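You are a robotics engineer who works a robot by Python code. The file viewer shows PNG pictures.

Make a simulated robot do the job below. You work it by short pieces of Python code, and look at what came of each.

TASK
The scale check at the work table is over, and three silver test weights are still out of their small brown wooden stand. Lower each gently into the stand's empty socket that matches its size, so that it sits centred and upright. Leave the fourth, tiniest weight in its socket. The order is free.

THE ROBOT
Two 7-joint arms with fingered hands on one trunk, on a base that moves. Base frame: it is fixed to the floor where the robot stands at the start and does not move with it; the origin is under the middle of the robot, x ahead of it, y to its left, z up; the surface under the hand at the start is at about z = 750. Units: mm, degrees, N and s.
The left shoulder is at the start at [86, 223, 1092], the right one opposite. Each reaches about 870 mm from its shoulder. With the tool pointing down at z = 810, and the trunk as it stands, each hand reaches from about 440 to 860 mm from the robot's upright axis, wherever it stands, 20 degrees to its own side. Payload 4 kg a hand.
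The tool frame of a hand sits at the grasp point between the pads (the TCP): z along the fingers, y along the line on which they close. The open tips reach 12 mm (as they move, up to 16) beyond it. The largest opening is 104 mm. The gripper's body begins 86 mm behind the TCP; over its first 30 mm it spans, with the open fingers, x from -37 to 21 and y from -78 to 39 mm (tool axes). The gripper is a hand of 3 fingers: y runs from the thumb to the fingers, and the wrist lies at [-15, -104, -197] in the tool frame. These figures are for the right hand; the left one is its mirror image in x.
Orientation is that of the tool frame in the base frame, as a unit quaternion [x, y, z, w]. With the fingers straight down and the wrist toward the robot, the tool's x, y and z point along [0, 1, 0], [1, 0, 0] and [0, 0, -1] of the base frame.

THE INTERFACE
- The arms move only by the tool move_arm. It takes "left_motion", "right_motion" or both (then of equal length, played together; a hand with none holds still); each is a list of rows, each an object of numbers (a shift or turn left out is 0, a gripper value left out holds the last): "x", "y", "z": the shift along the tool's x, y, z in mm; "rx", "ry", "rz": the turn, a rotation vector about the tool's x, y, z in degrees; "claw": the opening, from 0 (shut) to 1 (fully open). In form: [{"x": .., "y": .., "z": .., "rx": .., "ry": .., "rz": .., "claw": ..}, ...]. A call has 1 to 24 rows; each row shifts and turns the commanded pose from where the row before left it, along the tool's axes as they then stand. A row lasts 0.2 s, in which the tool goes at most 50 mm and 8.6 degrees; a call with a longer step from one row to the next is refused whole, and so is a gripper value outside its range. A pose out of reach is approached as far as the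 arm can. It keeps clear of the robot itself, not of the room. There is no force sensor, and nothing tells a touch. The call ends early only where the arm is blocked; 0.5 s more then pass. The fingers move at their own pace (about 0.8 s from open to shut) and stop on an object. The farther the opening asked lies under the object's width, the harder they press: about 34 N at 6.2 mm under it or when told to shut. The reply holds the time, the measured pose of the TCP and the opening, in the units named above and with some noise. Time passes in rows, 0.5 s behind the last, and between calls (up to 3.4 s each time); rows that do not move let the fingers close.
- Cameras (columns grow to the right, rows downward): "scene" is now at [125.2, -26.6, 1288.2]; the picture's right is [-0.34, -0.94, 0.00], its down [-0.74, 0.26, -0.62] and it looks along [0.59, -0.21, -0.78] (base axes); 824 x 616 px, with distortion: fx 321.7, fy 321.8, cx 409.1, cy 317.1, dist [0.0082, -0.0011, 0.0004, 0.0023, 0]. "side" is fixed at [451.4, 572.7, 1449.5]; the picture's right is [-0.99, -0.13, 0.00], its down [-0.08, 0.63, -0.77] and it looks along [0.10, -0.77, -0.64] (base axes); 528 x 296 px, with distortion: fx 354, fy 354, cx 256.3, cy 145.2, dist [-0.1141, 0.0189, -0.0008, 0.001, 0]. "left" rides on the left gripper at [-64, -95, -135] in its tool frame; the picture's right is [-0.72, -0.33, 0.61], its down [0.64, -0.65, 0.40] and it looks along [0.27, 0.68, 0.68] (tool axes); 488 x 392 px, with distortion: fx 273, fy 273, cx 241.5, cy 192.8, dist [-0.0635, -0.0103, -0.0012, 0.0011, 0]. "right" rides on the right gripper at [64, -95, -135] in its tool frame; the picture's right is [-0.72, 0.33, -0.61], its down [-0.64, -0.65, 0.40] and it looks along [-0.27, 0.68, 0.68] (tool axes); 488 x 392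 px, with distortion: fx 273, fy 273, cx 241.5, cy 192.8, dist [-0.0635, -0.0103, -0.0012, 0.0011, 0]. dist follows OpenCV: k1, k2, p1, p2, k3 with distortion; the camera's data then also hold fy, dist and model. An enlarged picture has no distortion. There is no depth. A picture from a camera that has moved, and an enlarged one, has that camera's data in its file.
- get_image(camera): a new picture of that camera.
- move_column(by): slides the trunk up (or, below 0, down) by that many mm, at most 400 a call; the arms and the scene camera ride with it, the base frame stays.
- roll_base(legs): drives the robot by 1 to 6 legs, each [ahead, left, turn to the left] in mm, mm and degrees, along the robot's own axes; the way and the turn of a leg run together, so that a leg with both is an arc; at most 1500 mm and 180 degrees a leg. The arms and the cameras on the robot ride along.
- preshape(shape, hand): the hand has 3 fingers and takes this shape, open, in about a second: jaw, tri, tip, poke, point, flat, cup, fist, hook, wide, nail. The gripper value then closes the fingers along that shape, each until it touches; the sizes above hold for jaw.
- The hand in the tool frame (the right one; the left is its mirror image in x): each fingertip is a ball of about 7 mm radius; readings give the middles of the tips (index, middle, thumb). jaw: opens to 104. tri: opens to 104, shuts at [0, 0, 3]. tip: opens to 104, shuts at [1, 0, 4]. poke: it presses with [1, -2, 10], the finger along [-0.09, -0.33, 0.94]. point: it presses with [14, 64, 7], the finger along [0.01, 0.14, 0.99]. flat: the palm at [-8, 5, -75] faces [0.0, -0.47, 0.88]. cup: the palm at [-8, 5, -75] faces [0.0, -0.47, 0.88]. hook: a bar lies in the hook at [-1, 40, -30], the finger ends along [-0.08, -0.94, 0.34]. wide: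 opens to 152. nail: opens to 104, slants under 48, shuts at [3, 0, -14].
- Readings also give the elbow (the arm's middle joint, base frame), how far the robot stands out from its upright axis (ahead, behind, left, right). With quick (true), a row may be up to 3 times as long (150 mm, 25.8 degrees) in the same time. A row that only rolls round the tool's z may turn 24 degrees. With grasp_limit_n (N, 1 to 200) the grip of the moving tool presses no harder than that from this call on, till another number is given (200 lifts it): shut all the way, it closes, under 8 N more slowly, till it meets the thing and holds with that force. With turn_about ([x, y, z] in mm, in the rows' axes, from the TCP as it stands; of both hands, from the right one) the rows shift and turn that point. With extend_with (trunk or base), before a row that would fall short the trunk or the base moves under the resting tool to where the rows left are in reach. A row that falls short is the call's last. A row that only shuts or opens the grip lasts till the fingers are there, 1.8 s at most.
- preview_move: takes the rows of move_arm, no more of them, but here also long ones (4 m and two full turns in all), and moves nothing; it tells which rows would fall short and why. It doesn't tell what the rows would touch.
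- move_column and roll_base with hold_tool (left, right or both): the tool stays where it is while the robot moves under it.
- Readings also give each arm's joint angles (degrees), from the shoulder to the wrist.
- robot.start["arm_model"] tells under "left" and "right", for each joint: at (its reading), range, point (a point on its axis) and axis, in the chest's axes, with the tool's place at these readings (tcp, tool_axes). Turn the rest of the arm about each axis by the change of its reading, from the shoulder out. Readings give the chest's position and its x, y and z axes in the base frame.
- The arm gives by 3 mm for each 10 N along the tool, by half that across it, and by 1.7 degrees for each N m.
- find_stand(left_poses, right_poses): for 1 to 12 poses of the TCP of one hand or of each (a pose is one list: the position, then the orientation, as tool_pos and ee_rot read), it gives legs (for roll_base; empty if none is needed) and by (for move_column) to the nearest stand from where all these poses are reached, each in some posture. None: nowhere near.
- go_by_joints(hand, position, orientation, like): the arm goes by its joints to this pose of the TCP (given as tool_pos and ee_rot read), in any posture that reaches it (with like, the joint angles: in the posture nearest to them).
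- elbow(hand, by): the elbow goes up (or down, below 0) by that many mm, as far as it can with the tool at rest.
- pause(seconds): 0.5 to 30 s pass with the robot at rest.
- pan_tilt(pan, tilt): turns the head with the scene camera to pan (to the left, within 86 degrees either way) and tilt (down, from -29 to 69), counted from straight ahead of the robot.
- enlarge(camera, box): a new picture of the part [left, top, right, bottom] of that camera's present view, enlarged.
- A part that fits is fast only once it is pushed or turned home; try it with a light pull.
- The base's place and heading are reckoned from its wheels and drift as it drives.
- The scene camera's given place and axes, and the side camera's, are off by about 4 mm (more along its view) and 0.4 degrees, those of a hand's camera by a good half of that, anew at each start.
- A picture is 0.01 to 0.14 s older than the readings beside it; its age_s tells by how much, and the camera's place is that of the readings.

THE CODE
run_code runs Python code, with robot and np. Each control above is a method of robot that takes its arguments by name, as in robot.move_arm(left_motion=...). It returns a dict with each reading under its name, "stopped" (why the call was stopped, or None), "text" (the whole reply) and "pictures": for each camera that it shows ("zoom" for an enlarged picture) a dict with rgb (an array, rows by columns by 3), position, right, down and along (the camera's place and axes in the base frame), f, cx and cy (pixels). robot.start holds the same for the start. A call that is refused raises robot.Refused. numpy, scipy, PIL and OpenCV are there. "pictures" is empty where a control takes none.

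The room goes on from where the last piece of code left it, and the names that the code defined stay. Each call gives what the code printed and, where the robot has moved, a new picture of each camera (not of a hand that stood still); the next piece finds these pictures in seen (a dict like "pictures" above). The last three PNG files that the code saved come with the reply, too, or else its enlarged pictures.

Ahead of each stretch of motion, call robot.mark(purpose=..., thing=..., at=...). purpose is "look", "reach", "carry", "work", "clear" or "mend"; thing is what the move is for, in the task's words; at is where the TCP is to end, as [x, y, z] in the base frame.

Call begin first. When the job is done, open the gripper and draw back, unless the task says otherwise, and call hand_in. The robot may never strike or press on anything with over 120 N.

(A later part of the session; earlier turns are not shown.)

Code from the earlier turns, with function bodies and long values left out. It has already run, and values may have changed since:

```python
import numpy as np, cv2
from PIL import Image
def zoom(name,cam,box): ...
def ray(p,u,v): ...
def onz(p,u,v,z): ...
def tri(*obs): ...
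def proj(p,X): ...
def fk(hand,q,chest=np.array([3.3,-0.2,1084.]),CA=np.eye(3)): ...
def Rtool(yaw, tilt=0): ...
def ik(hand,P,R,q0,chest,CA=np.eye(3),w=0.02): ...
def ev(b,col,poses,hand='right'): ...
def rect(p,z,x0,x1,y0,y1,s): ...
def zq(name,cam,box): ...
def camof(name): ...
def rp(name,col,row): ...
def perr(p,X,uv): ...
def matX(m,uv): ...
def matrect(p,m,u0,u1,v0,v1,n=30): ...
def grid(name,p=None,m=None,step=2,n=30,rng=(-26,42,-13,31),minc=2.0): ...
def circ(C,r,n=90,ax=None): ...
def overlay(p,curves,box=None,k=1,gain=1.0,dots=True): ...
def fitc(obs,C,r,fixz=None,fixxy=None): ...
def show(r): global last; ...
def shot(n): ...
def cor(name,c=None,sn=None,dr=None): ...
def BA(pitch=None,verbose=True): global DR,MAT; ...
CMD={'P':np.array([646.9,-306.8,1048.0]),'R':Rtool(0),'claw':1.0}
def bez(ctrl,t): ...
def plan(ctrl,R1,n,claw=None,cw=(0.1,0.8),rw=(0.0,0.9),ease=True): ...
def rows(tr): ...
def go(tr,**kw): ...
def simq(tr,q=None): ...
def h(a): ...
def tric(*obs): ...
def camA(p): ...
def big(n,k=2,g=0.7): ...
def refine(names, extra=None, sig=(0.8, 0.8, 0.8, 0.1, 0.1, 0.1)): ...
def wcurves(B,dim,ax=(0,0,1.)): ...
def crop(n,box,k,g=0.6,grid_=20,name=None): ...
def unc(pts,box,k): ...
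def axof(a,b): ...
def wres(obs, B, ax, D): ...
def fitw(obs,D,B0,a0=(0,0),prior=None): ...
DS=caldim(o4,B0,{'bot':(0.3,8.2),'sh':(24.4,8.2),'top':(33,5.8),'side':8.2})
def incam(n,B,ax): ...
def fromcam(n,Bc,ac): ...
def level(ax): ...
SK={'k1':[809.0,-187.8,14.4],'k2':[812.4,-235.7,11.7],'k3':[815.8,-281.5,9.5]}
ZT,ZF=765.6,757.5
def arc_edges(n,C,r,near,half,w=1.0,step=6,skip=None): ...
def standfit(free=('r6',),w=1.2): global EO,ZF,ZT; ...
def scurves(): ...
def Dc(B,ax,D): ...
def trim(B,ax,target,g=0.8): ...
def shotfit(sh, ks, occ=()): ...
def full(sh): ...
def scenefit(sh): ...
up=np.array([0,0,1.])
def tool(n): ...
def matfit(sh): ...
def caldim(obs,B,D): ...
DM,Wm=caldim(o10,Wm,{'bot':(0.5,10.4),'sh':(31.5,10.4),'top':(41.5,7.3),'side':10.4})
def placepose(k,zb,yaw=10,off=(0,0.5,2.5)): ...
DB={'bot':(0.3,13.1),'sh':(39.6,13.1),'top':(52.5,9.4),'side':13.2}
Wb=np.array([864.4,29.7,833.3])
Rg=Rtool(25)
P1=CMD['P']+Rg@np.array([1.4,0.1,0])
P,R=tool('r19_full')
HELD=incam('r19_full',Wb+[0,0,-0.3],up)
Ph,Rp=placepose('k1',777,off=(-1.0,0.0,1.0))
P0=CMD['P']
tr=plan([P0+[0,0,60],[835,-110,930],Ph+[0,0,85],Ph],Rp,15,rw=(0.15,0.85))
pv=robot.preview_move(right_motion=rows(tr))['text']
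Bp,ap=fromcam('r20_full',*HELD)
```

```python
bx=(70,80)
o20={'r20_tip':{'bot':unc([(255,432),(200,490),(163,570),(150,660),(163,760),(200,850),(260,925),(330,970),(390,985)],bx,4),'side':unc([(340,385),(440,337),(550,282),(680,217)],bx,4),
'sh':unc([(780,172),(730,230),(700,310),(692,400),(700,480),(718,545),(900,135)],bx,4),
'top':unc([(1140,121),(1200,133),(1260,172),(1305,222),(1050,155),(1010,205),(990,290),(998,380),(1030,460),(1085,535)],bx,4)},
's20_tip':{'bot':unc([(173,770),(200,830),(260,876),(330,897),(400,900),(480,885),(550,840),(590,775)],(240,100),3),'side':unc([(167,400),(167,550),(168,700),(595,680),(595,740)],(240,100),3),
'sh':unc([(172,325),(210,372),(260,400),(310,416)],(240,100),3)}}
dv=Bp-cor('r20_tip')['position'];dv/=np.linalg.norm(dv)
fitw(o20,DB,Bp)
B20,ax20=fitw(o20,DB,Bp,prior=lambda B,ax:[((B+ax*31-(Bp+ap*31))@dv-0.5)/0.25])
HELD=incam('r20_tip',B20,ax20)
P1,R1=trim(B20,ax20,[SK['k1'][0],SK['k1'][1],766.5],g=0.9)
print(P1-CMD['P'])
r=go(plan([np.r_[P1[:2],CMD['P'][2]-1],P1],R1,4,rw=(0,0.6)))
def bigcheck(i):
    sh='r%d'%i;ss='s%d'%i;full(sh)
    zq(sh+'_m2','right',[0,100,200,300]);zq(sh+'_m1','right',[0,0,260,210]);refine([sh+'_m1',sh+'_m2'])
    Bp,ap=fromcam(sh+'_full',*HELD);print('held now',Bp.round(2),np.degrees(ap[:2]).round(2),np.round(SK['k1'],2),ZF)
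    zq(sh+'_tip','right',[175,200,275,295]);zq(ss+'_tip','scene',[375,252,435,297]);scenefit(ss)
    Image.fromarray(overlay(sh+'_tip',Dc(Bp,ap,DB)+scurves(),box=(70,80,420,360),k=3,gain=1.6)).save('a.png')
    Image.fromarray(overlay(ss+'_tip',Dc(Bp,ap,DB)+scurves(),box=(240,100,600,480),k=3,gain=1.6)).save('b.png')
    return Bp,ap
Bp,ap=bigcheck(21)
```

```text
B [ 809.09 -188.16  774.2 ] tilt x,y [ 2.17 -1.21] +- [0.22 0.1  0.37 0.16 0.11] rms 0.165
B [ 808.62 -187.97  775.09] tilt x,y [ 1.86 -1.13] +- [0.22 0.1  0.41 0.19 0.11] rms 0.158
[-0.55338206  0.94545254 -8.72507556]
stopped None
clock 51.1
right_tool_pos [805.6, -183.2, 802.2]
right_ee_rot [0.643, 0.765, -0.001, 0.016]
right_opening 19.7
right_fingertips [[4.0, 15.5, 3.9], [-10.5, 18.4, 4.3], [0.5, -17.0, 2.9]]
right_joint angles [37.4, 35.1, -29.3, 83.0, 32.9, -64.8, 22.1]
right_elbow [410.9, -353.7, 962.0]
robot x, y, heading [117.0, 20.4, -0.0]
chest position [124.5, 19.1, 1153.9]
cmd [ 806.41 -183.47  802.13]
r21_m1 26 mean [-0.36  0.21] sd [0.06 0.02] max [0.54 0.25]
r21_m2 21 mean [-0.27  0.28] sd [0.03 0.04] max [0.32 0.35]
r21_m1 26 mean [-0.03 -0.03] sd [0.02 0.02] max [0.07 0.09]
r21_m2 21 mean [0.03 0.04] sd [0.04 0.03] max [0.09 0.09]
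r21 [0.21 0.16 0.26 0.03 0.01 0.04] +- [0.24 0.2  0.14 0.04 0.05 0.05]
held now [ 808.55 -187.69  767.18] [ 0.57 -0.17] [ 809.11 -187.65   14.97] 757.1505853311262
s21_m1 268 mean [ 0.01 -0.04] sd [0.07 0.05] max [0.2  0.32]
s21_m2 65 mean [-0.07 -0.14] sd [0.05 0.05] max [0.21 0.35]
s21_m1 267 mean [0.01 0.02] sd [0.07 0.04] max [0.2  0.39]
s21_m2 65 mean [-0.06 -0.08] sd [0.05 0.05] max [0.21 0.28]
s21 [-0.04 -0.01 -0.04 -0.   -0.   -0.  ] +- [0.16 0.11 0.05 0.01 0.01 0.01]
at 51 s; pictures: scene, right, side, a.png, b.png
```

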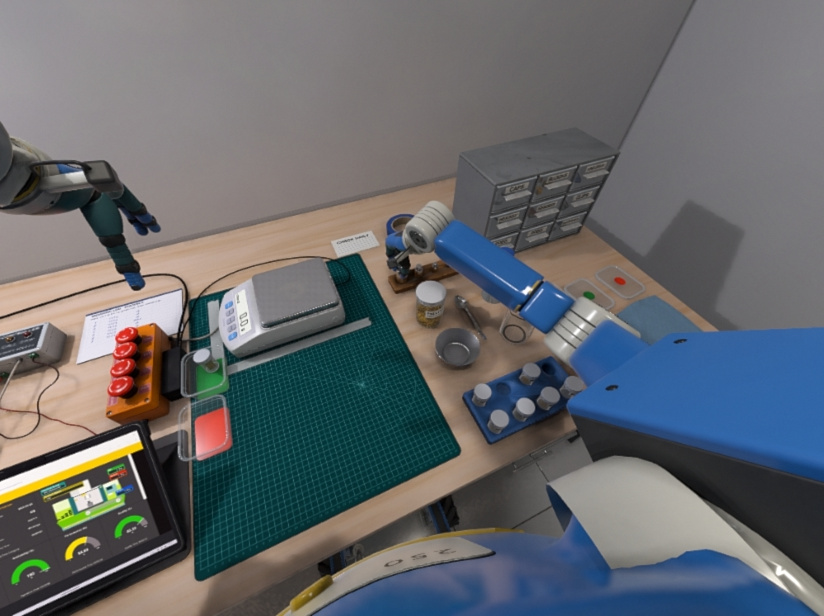

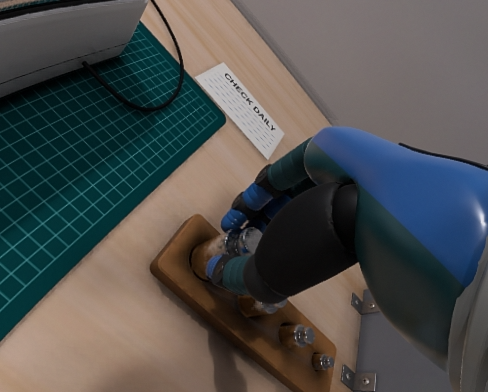

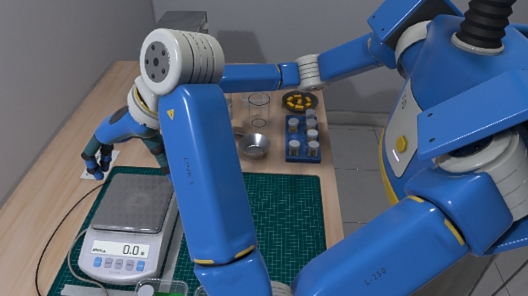

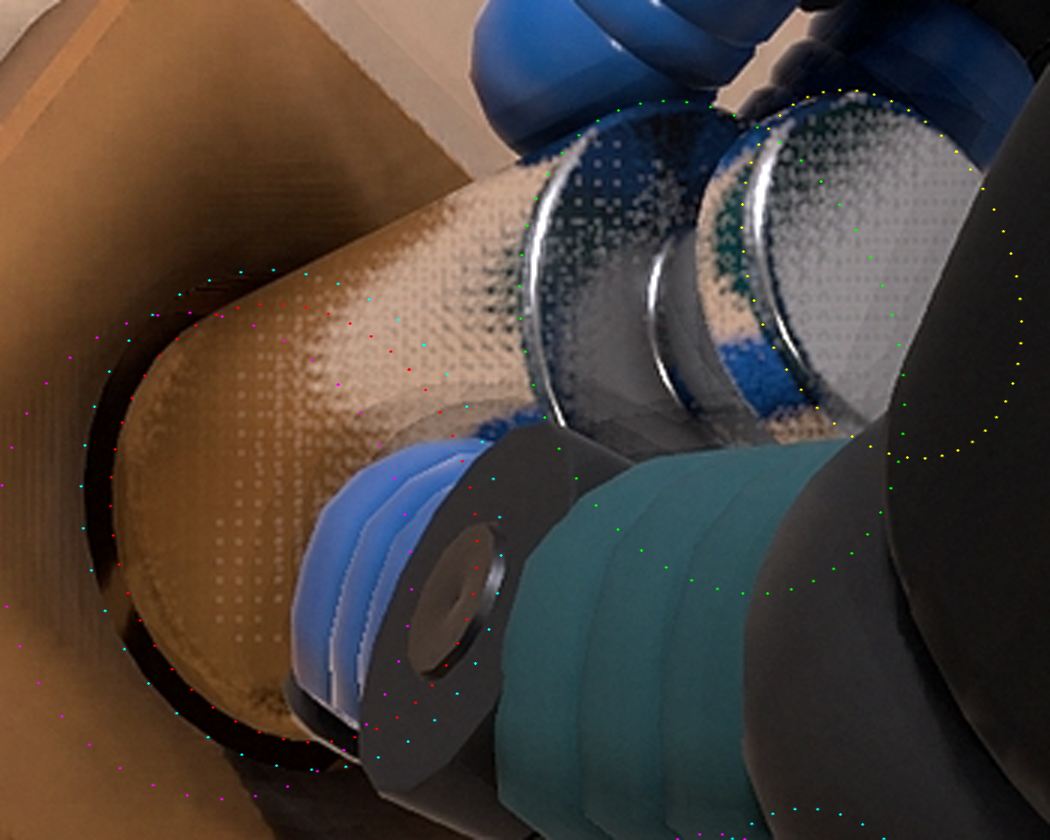

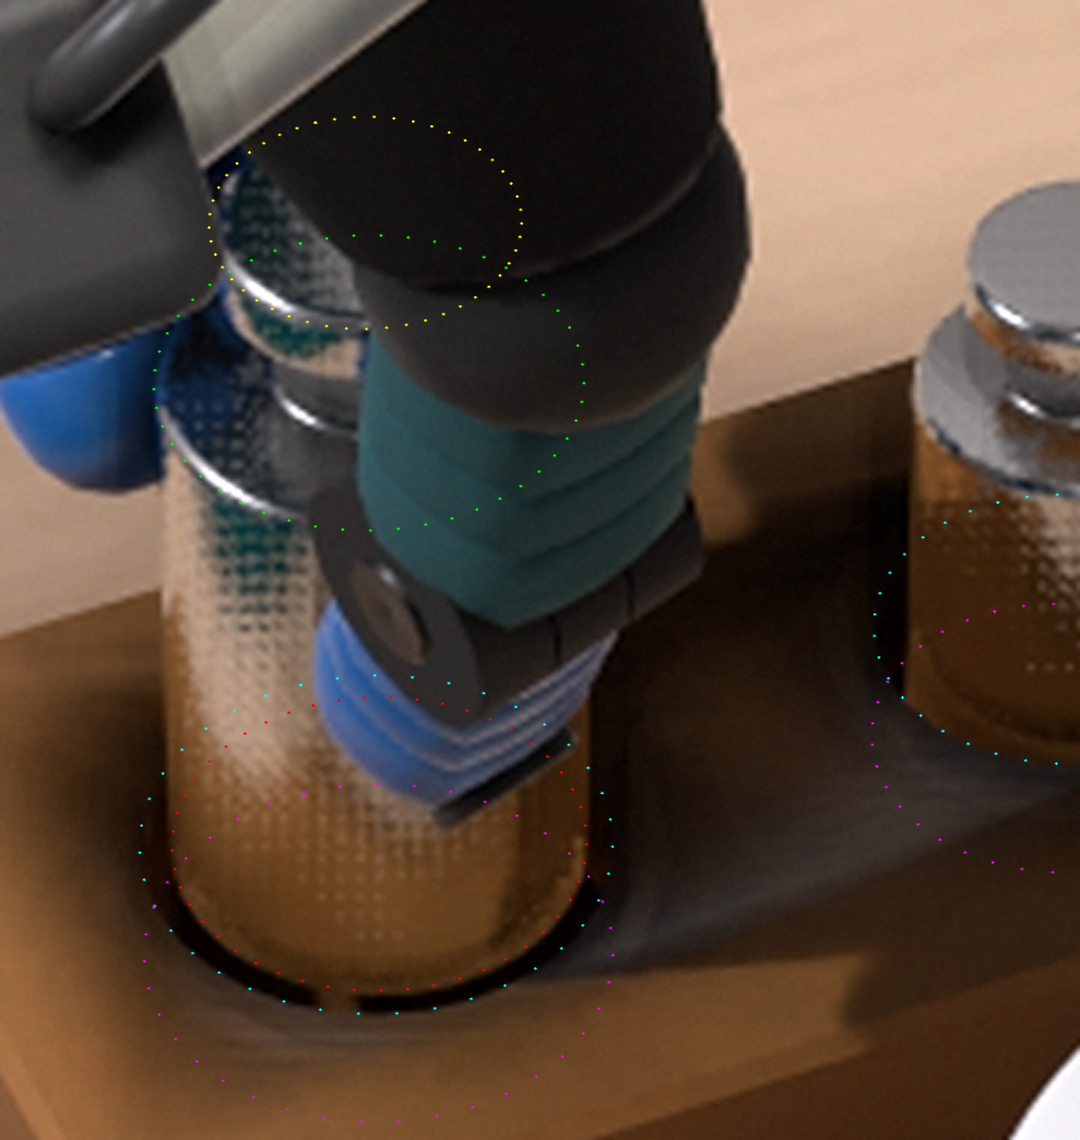

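```python
P1=CMD['P']+[0.3,0.1,-9.6]
r=go(plan([P1],CMD['R'],5))
Bp,ap=bigcheck(22)
```

```text
stopped None
clock 52.4
right_tool_pos [805.4, -182.7, 793.2]
right_ee_rot [0.643, 0.766, -0.001, 0.017]
right_opening 19.4
right_fingertips [[5.9, 16.4, 3.4], [-10.5, 18.4, 4.3], [0.5, -17.0, 2.9]]
right_joint angles [36.8, 34.8, -29.6, 82.4, 32.4, -63.8, 22.0]
right_elbow [412.0, -350.4, 963.5]
robot x, y, heading [117.0, 20.4, -0.0]
chest position [124.4, 19.1, 1153.9]
cmd [ 806.71 -183.37  792.53]
r22_m1 28 mean [1.35 0.04] sd [0.17 0.08] max [1.65 0.25]
r22_m2 18 mean [1.3  0.05] sd [0.14 0.05] max [1.64 0.12]
r22_m1 26 mean [-0.01 -0.03] sd [0.02 0.03] max [0.04 0.09]
r22_m2 18 mean [0.03 0.04] sd [0.03 0.04] max [0.11 0.09]
r22 [-0.39  0.52 -0.58 -0.05 -0.06  0.01] +- [0.25 0.2  0.14 0.04 0.06 0.05]
held now [ 807.51 -187.53  758.88] [ 0.53 -0.17] [ 809.11 -187.65   14.97] 757.1505853311262
s22_m1 265 mean [ 0.03 -0.02] sd [0.07 0.04] max [0.17 0.33]
s22_m2 65 mean [-0.04 -0.12] sd [0.05 0.05] max [0.19 0.32]
s22_m1 264 mean [0.01 0.02] sd [0.07 0.04] max [0.19 0.38]
s22_m2 65 mean [-0.06 -0.08] sd [0.05 0.05] max [0.2  0.28]
s22 [-0.05 -0.02 -0.04 -0.    0.   -0.  ] +- [0.16 0.11 0.05 0.01 0.01 0.01]
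at 52 s; pictures: scene, right, side, a.png, b.png
```

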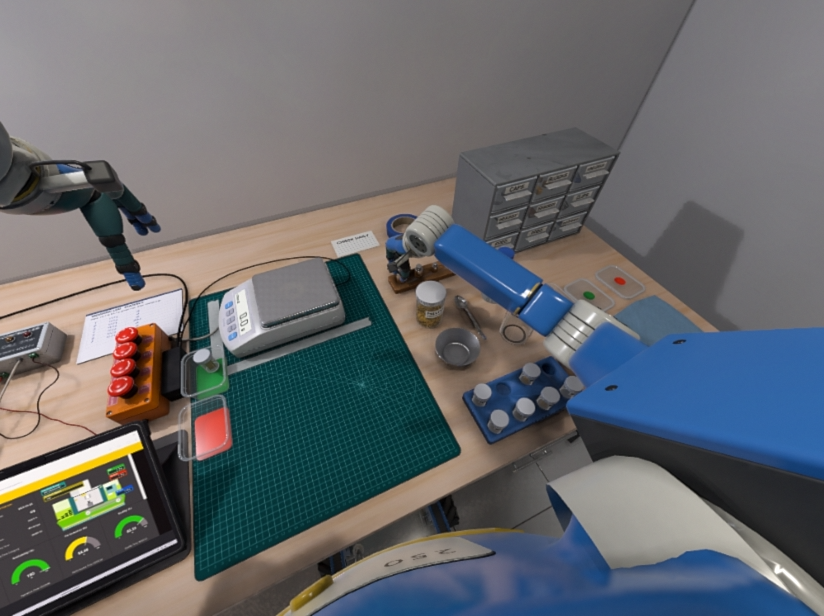

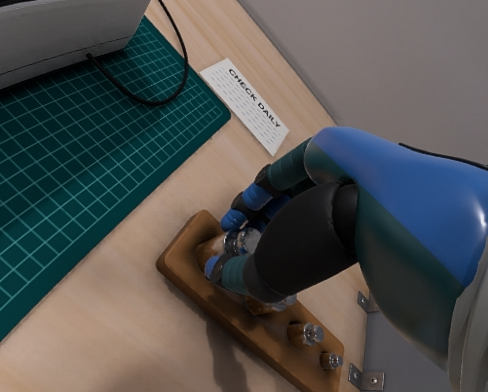

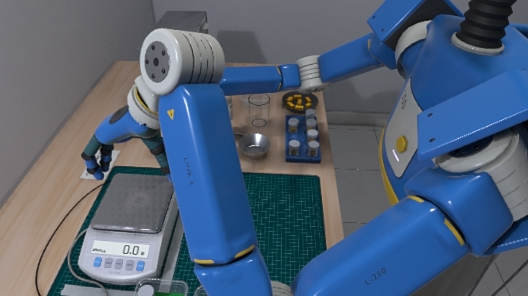

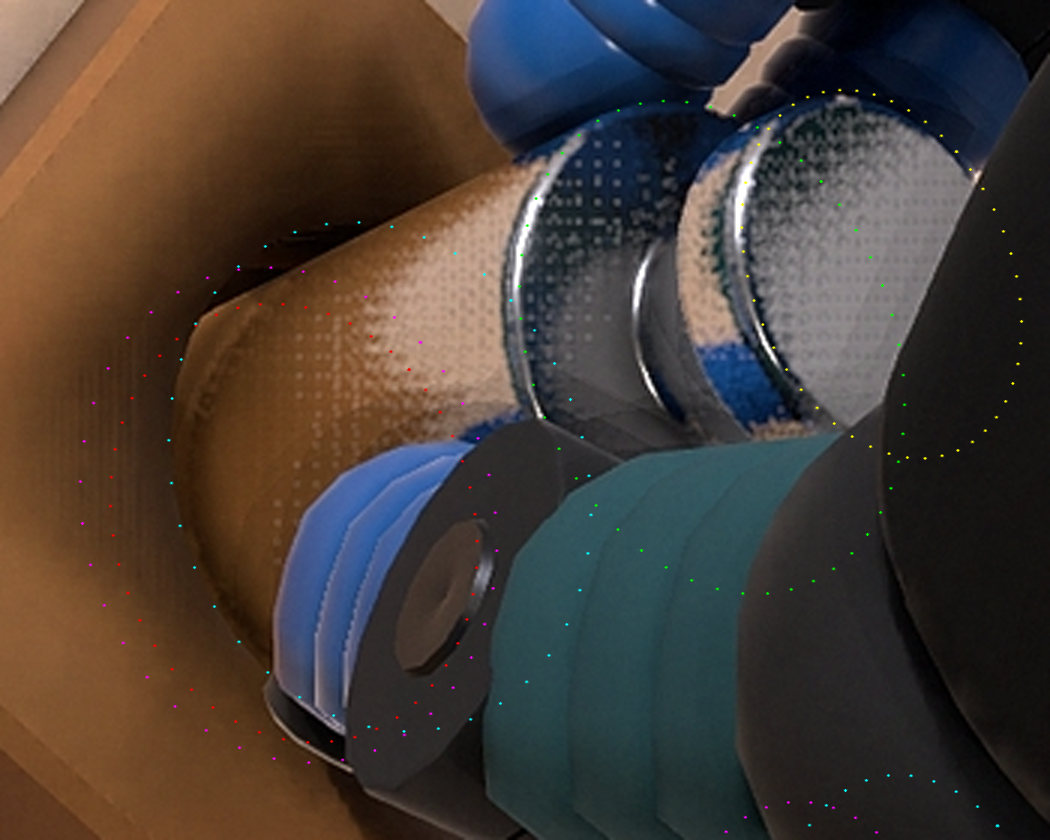

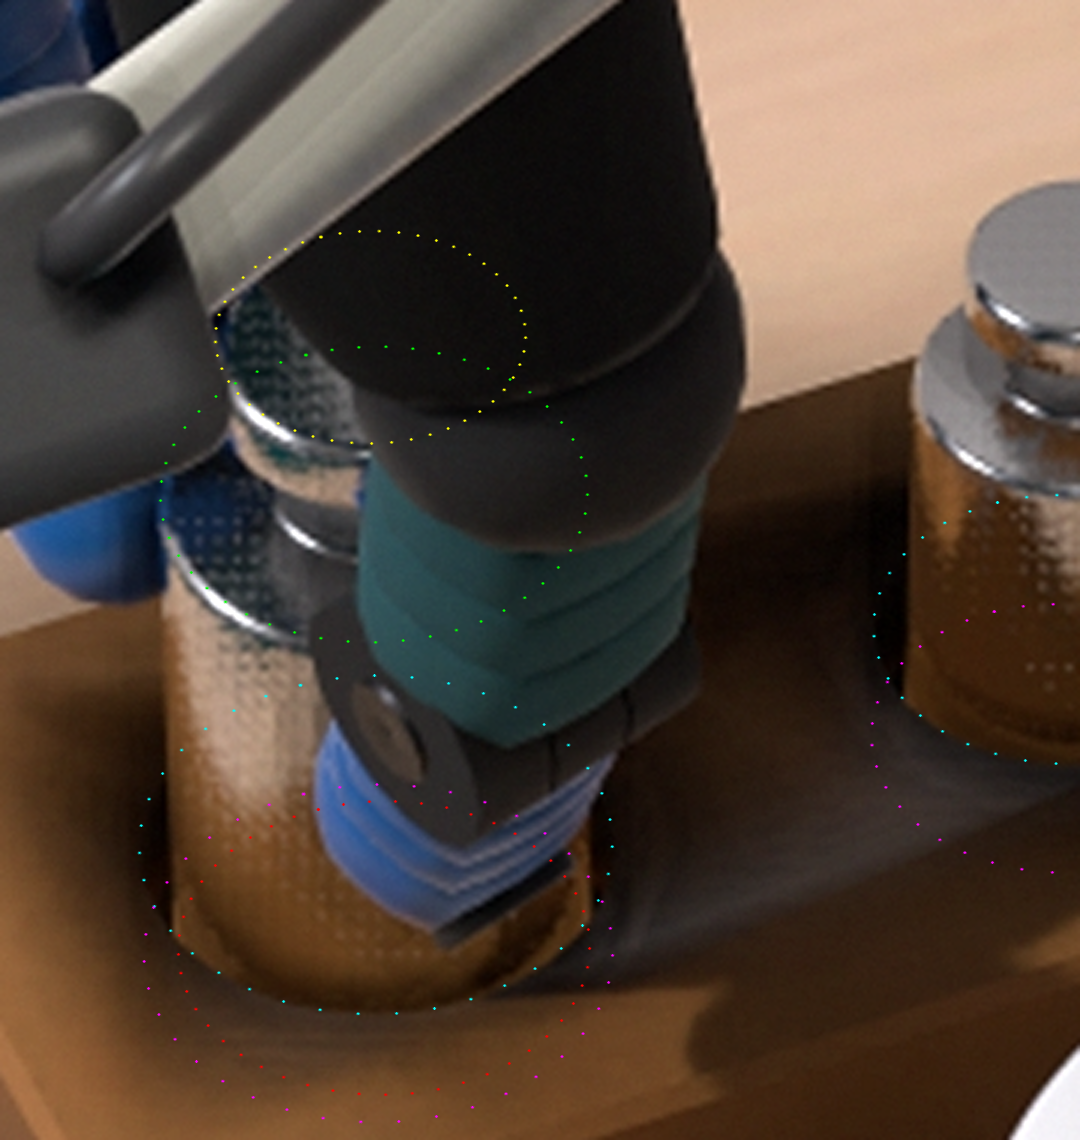

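```python
bx=(70,80)
o22={'r22_tip':{'side':unc([(215,311),(300,268),(400,217),(505,164)],bx,3),
'sh':unc([(575,130),(535,172),(508,230),(501,300),(507,365),(520,410),(670,104)],bx,3),
'top':unc([(845,95),(890,104),(935,133),(970,175),(770,128),(738,165),(722,225),(728,295),(752,355),(795,410)],bx,3)},
's22_tip':{'side':unc([(164,620),(166,750),(170,900),(592,850),(593,900)],(240,100),3),
'sh':unc([(168,560),(205,605),(255,635),(305,650)],(240,100),3)}}
dv=Bp-cor('r22_tip')['position'];dv/=np.linalg.norm(dv)
fitw(o22,DB,Bp)
fitw(o22,DB,Bp,prior=lambda B,ax:[(B[2]-ZF)/0.1])
fitw(o22,DB,Bp,prior=lambda B,ax:[((B+ax*31-(Bp+ap*31))@dv-0.7)/0.1])
crop('r22_tip',(110,140,300,330),5,g=0.6)
```

```text
B [ 805.37 -186.77  761.97] tilt x,y [-1.23  0.73] +- [0.74 0.27 0.67 0.46 0.19] rms 0.123
B [ 808.88 -187.99  757.22] tilt x,y [-0.54  0.42] +- [0.43 0.17 0.14 0.43 0.2 ] rms 0.238
B [ 808.33 -187.8   758.11] tilt x,y [-0.78  0.52] +- [0.37 0.15 0.13 0.46 0.21] rms 0.204
at 52 s; pictures: r22_tipc.png
```

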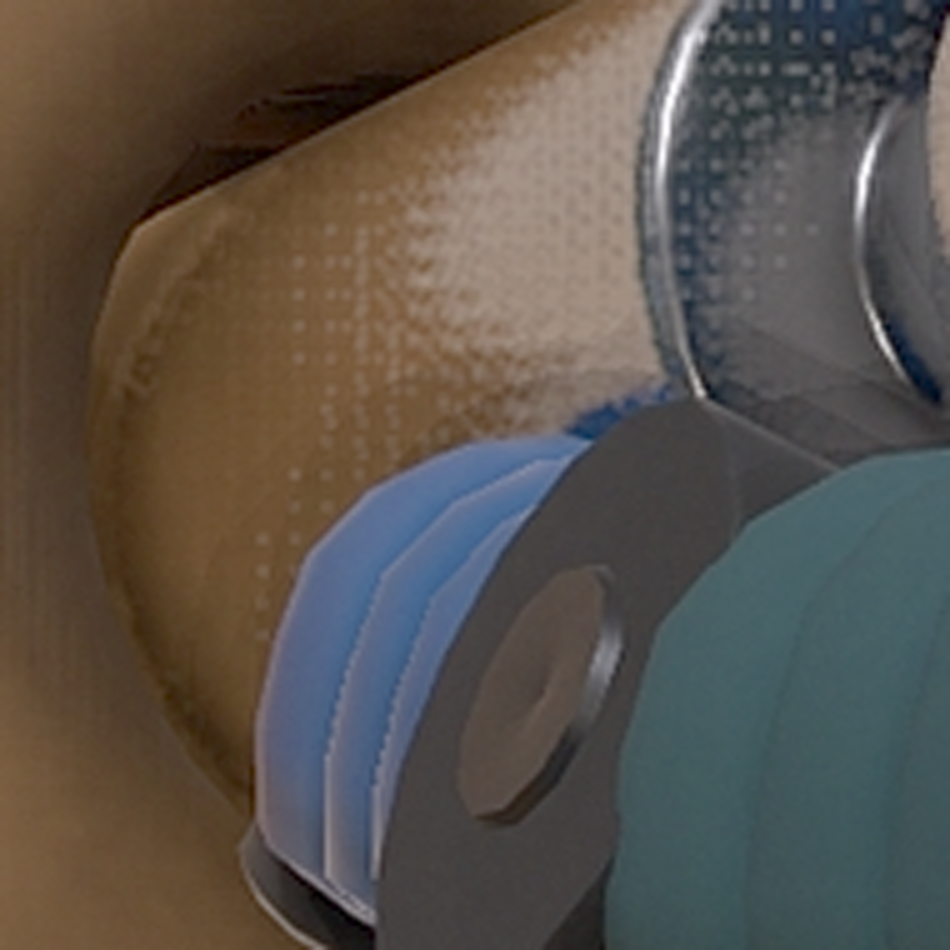

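```python
robot.mark(purpose='clear',thing='large test weight',at=[680,-270,990])
P0,Rr=CMD['P'].copy(),CMD['R'].copy()
CMD['claw']=0.4
back=plan([P0+[0,0,120],P0+[-25,-15,185],[680,-270,990]],Rtool(0),13,claw=1.0,cw=(0.35,0.95),rw=(0.3,1.0))
tr=[(P0,Rr,0.29),(P0,Rr,0.4)]+back
print(np.array([np.r_[t[0],t[2]*100] for t in tr]).round())
pv=robot.preview_move(right_motion=rows(tr))['text'];print(pv)
assert 'every row' in pv
r=go(tr)
full('r23');zq('r23_m1','right',[0,0,170,260]);refine(['r23_m1']);scenefit('s23')
uv=proj(cor('r23_full'),np.array([[SK[k][0],SK[k][1],780] for k in SK]));print(uv)
c=uv.mean(0)
zq('r23_st','right',[int(c[0]-55),int(c[1]-42),int(c[0]+65),int(c[1]+55)]);zq('s23_st','scene',[385,248,465,300])
def allc():
    o=[]
    for k,D in(('k1',DB),('k2',DM),('k3',DS)): o+=Dc(np.array([SK[k][0],SK[k][1],ZF]),up,D)[1:]
    return [np.vstack(o[0::2]),np.vstack(o[1::2]),scurves()[0]]
Image.fromarray(overlay('r23_st',allc(),k=3,gain=1.5)).save('a.png')
Image.fromarray(overlay('s23_st',allc(),k=2,gain=1.5)).save('b.png')
```

```text
[[ 807. -183.  793.   29.]
 [ 807. -183.  793.   40.]
 [ 807. -183.  800.   40.]
 [ 806. -184.  815.   40.]
 [ 805. -184.  835.   40.]
 [ 803. -186.  860.   40.]
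 [ 798. -189.  888.   41.]
 [ 789. -195.  917.   45.]
 [ 774. -205.  943.   54.]
 [ 755. -218.  962.   65.]
 [ 734. -232.  975.   76.]
 [ 714. -246.  983.   87.]
 [ 698. -257.  987.   95.]
 [ 686. -266.  989.  100.]
 [ 680. -270.  990.  100.]]
every row is in reach
right fingertips at the last pose, as now bent (base frame): [[695.0, -263.0, 987.0], [697.0, -280.0, 987.0], [662.0, -269.0, 988.0]]
stopped None
clock 57.5
right_tool_pos [677.4, -269.9, 991.2]
right_ee_rot [0.705, 0.709, 0.0, -0.001]
right_opening 96.2
right_fingertips [[6.1, 57.6, 2.8], [-10.6, 57.9, 3.1], [0.5, -58.6, 2.6]]
right_joint angles [30.2, 55.6, -7.6, 118.4, 49.6, -94.3, 35.0]
right_elbow [352.2, -455.5, 1020.0]
robot x, y, heading [117.0, 20.4, -0.0]
chest position [124.4, 18.2, 1154.9]
cmd [ 680. -270.  990.]
r23_m1 39 mean [ 0.71 -0.26] sd [0.1  0.06] max [1.   0.36]
r23_m1 38 mean [-0.  0.] sd [0.05 0.04] max [0.15 0.08]
r23 [ 0.2  -0.16 -0.34 -0.06 -0.08 -0.02] +- [0.46 0.39 0.29 0.04 0.06 0.05]
s23_m1 264 mean [-0.01  0.01] sd [0.07 0.04] max [0.22 0.36]
s23_m2 65 mean [-0.09 -0.09] sd [0.06 0.05] max [0.24 0.28]
s23_m1 264 mean [0.01 0.02] sd [0.07 0.04] max [0.2  0.37]
s23_m2 65 mean [-0.06 -0.08] sd [0.06 0.05] max [0.21 0.27]
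s23 [-0.01 -0.06  0.01 -0.   -0.   -0.  ] +- [0.16 0.11 0.05 0.01 0.01 0.01]
[[134.41235853 179.91172775]
 [162.00526389 199.6383934 ]
 [186.94949971 217.30464257]]
at 64 s; pictures: scene, right, side, a.png, b.png
```

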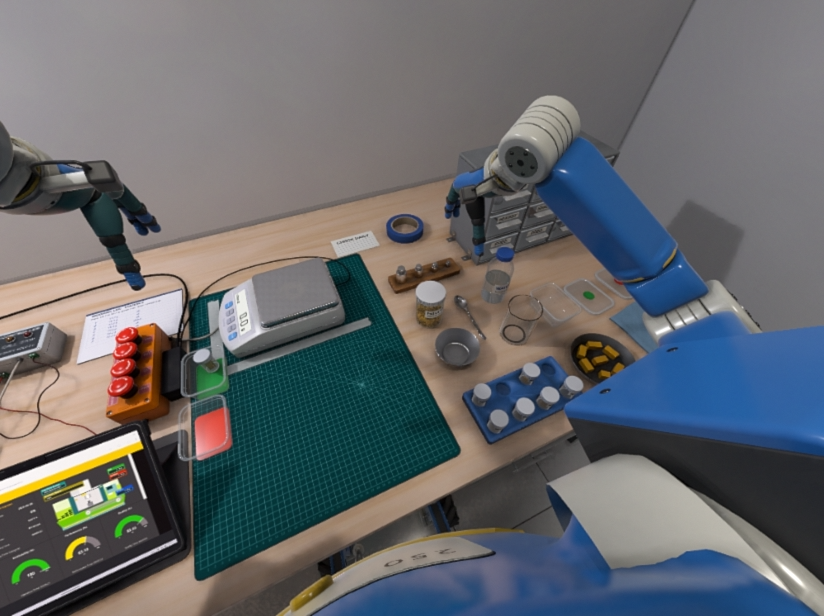

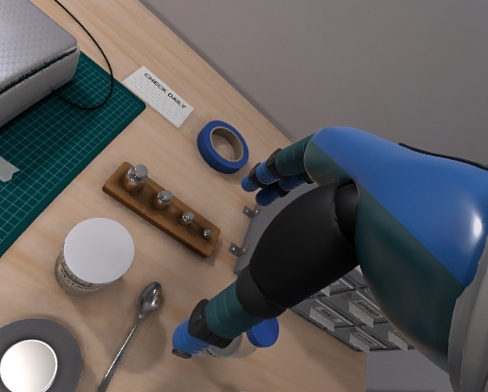

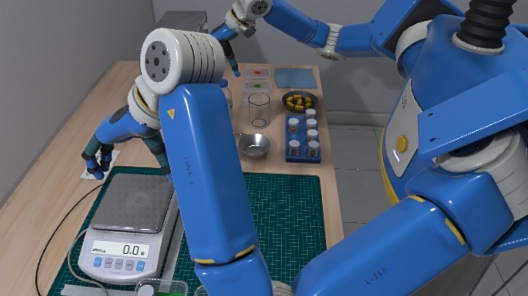

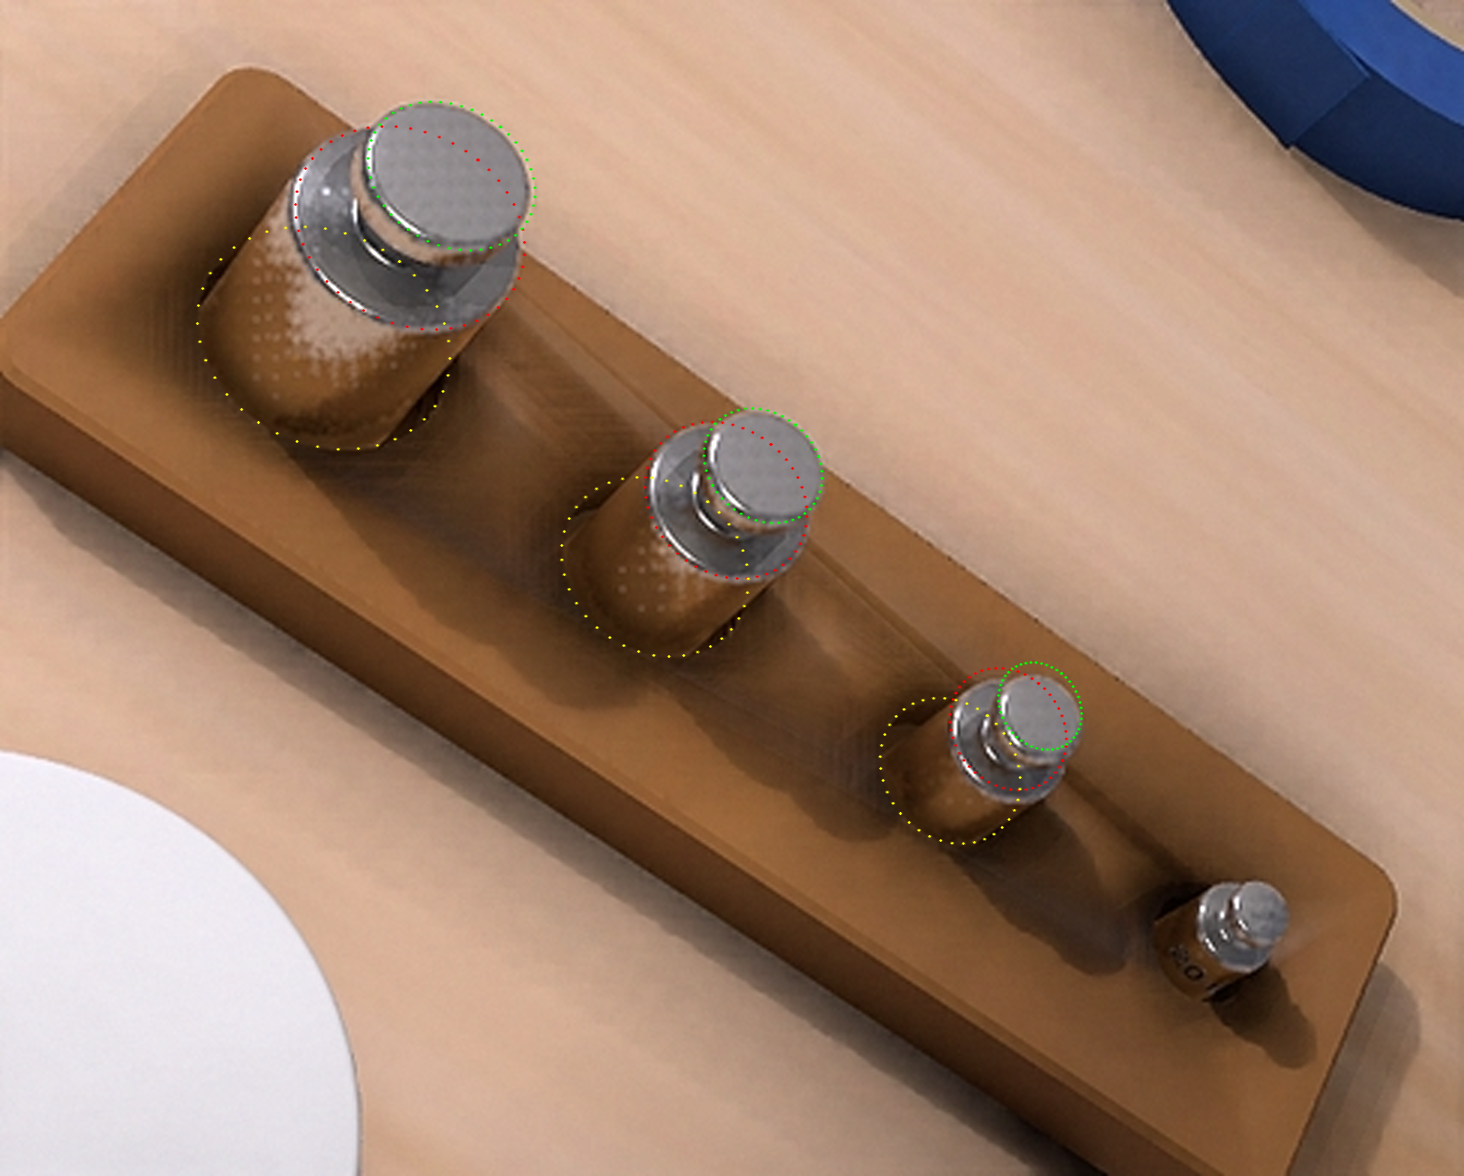

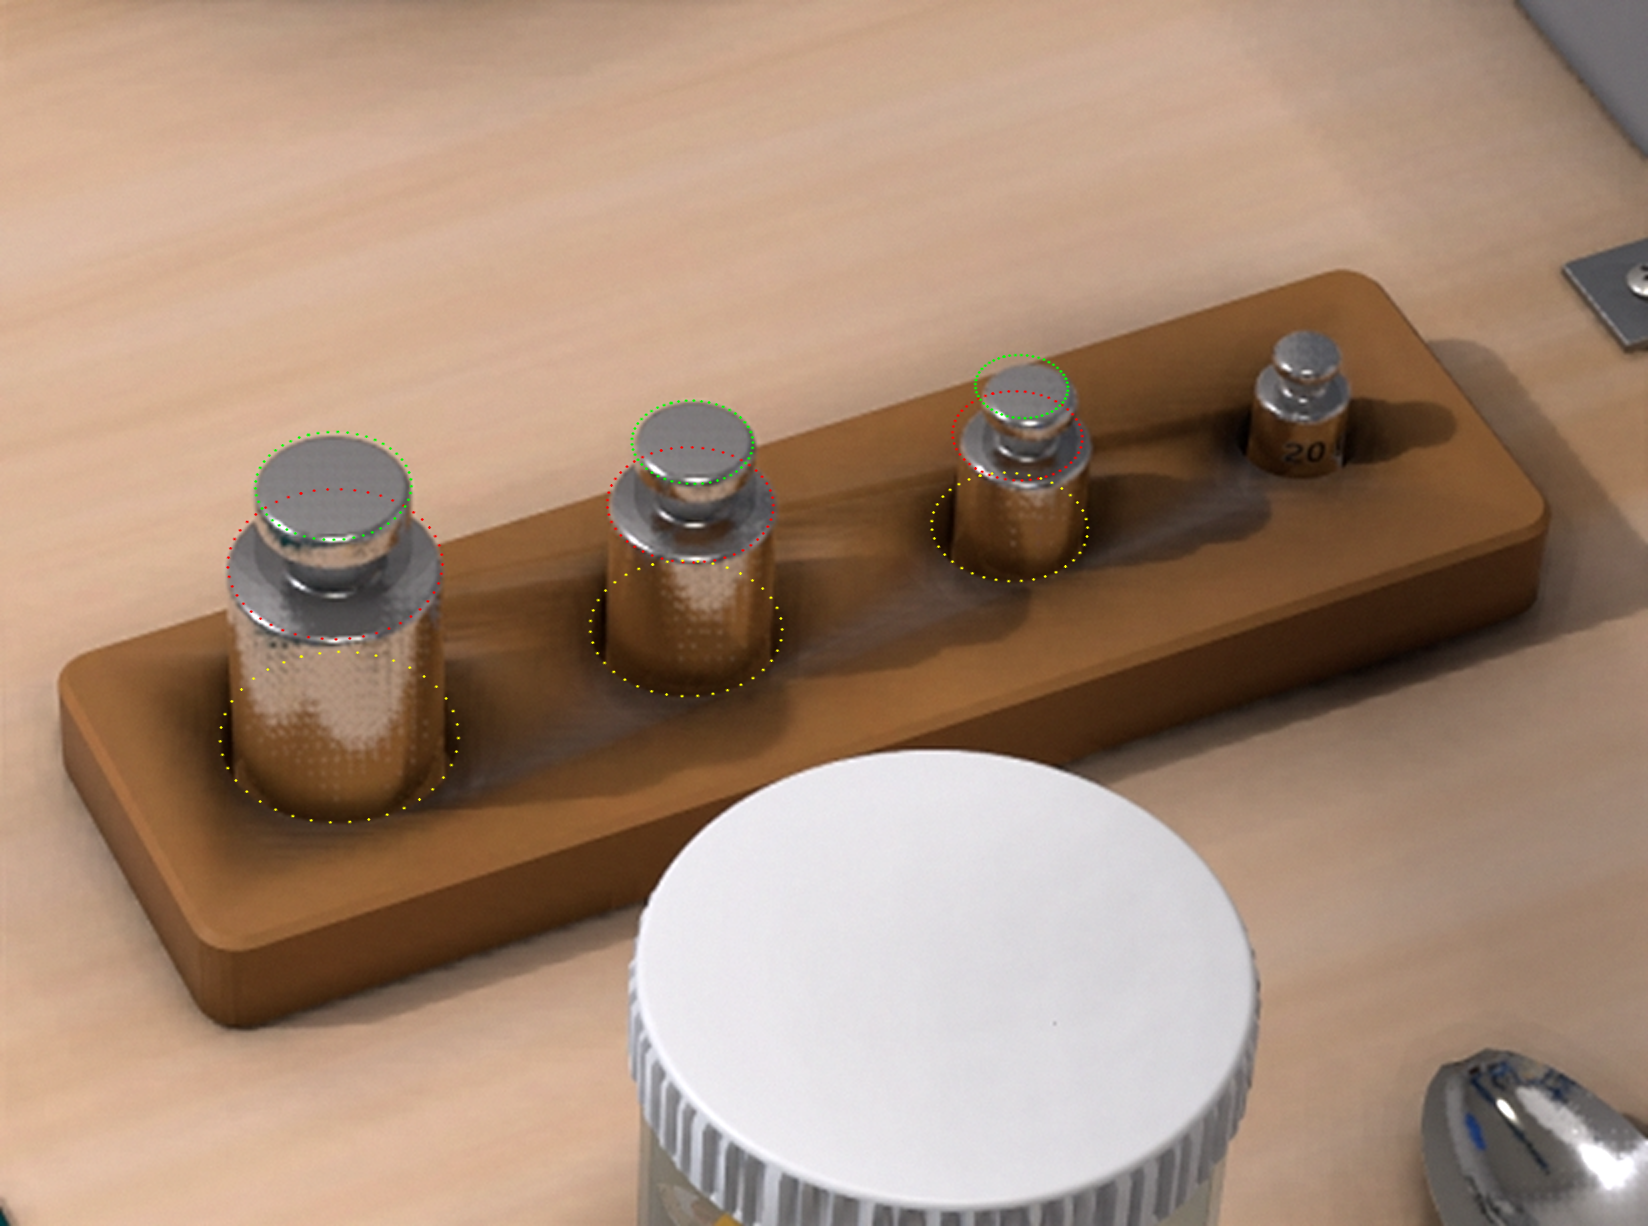

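Request:
hand_in()

```text
Handed in.
```

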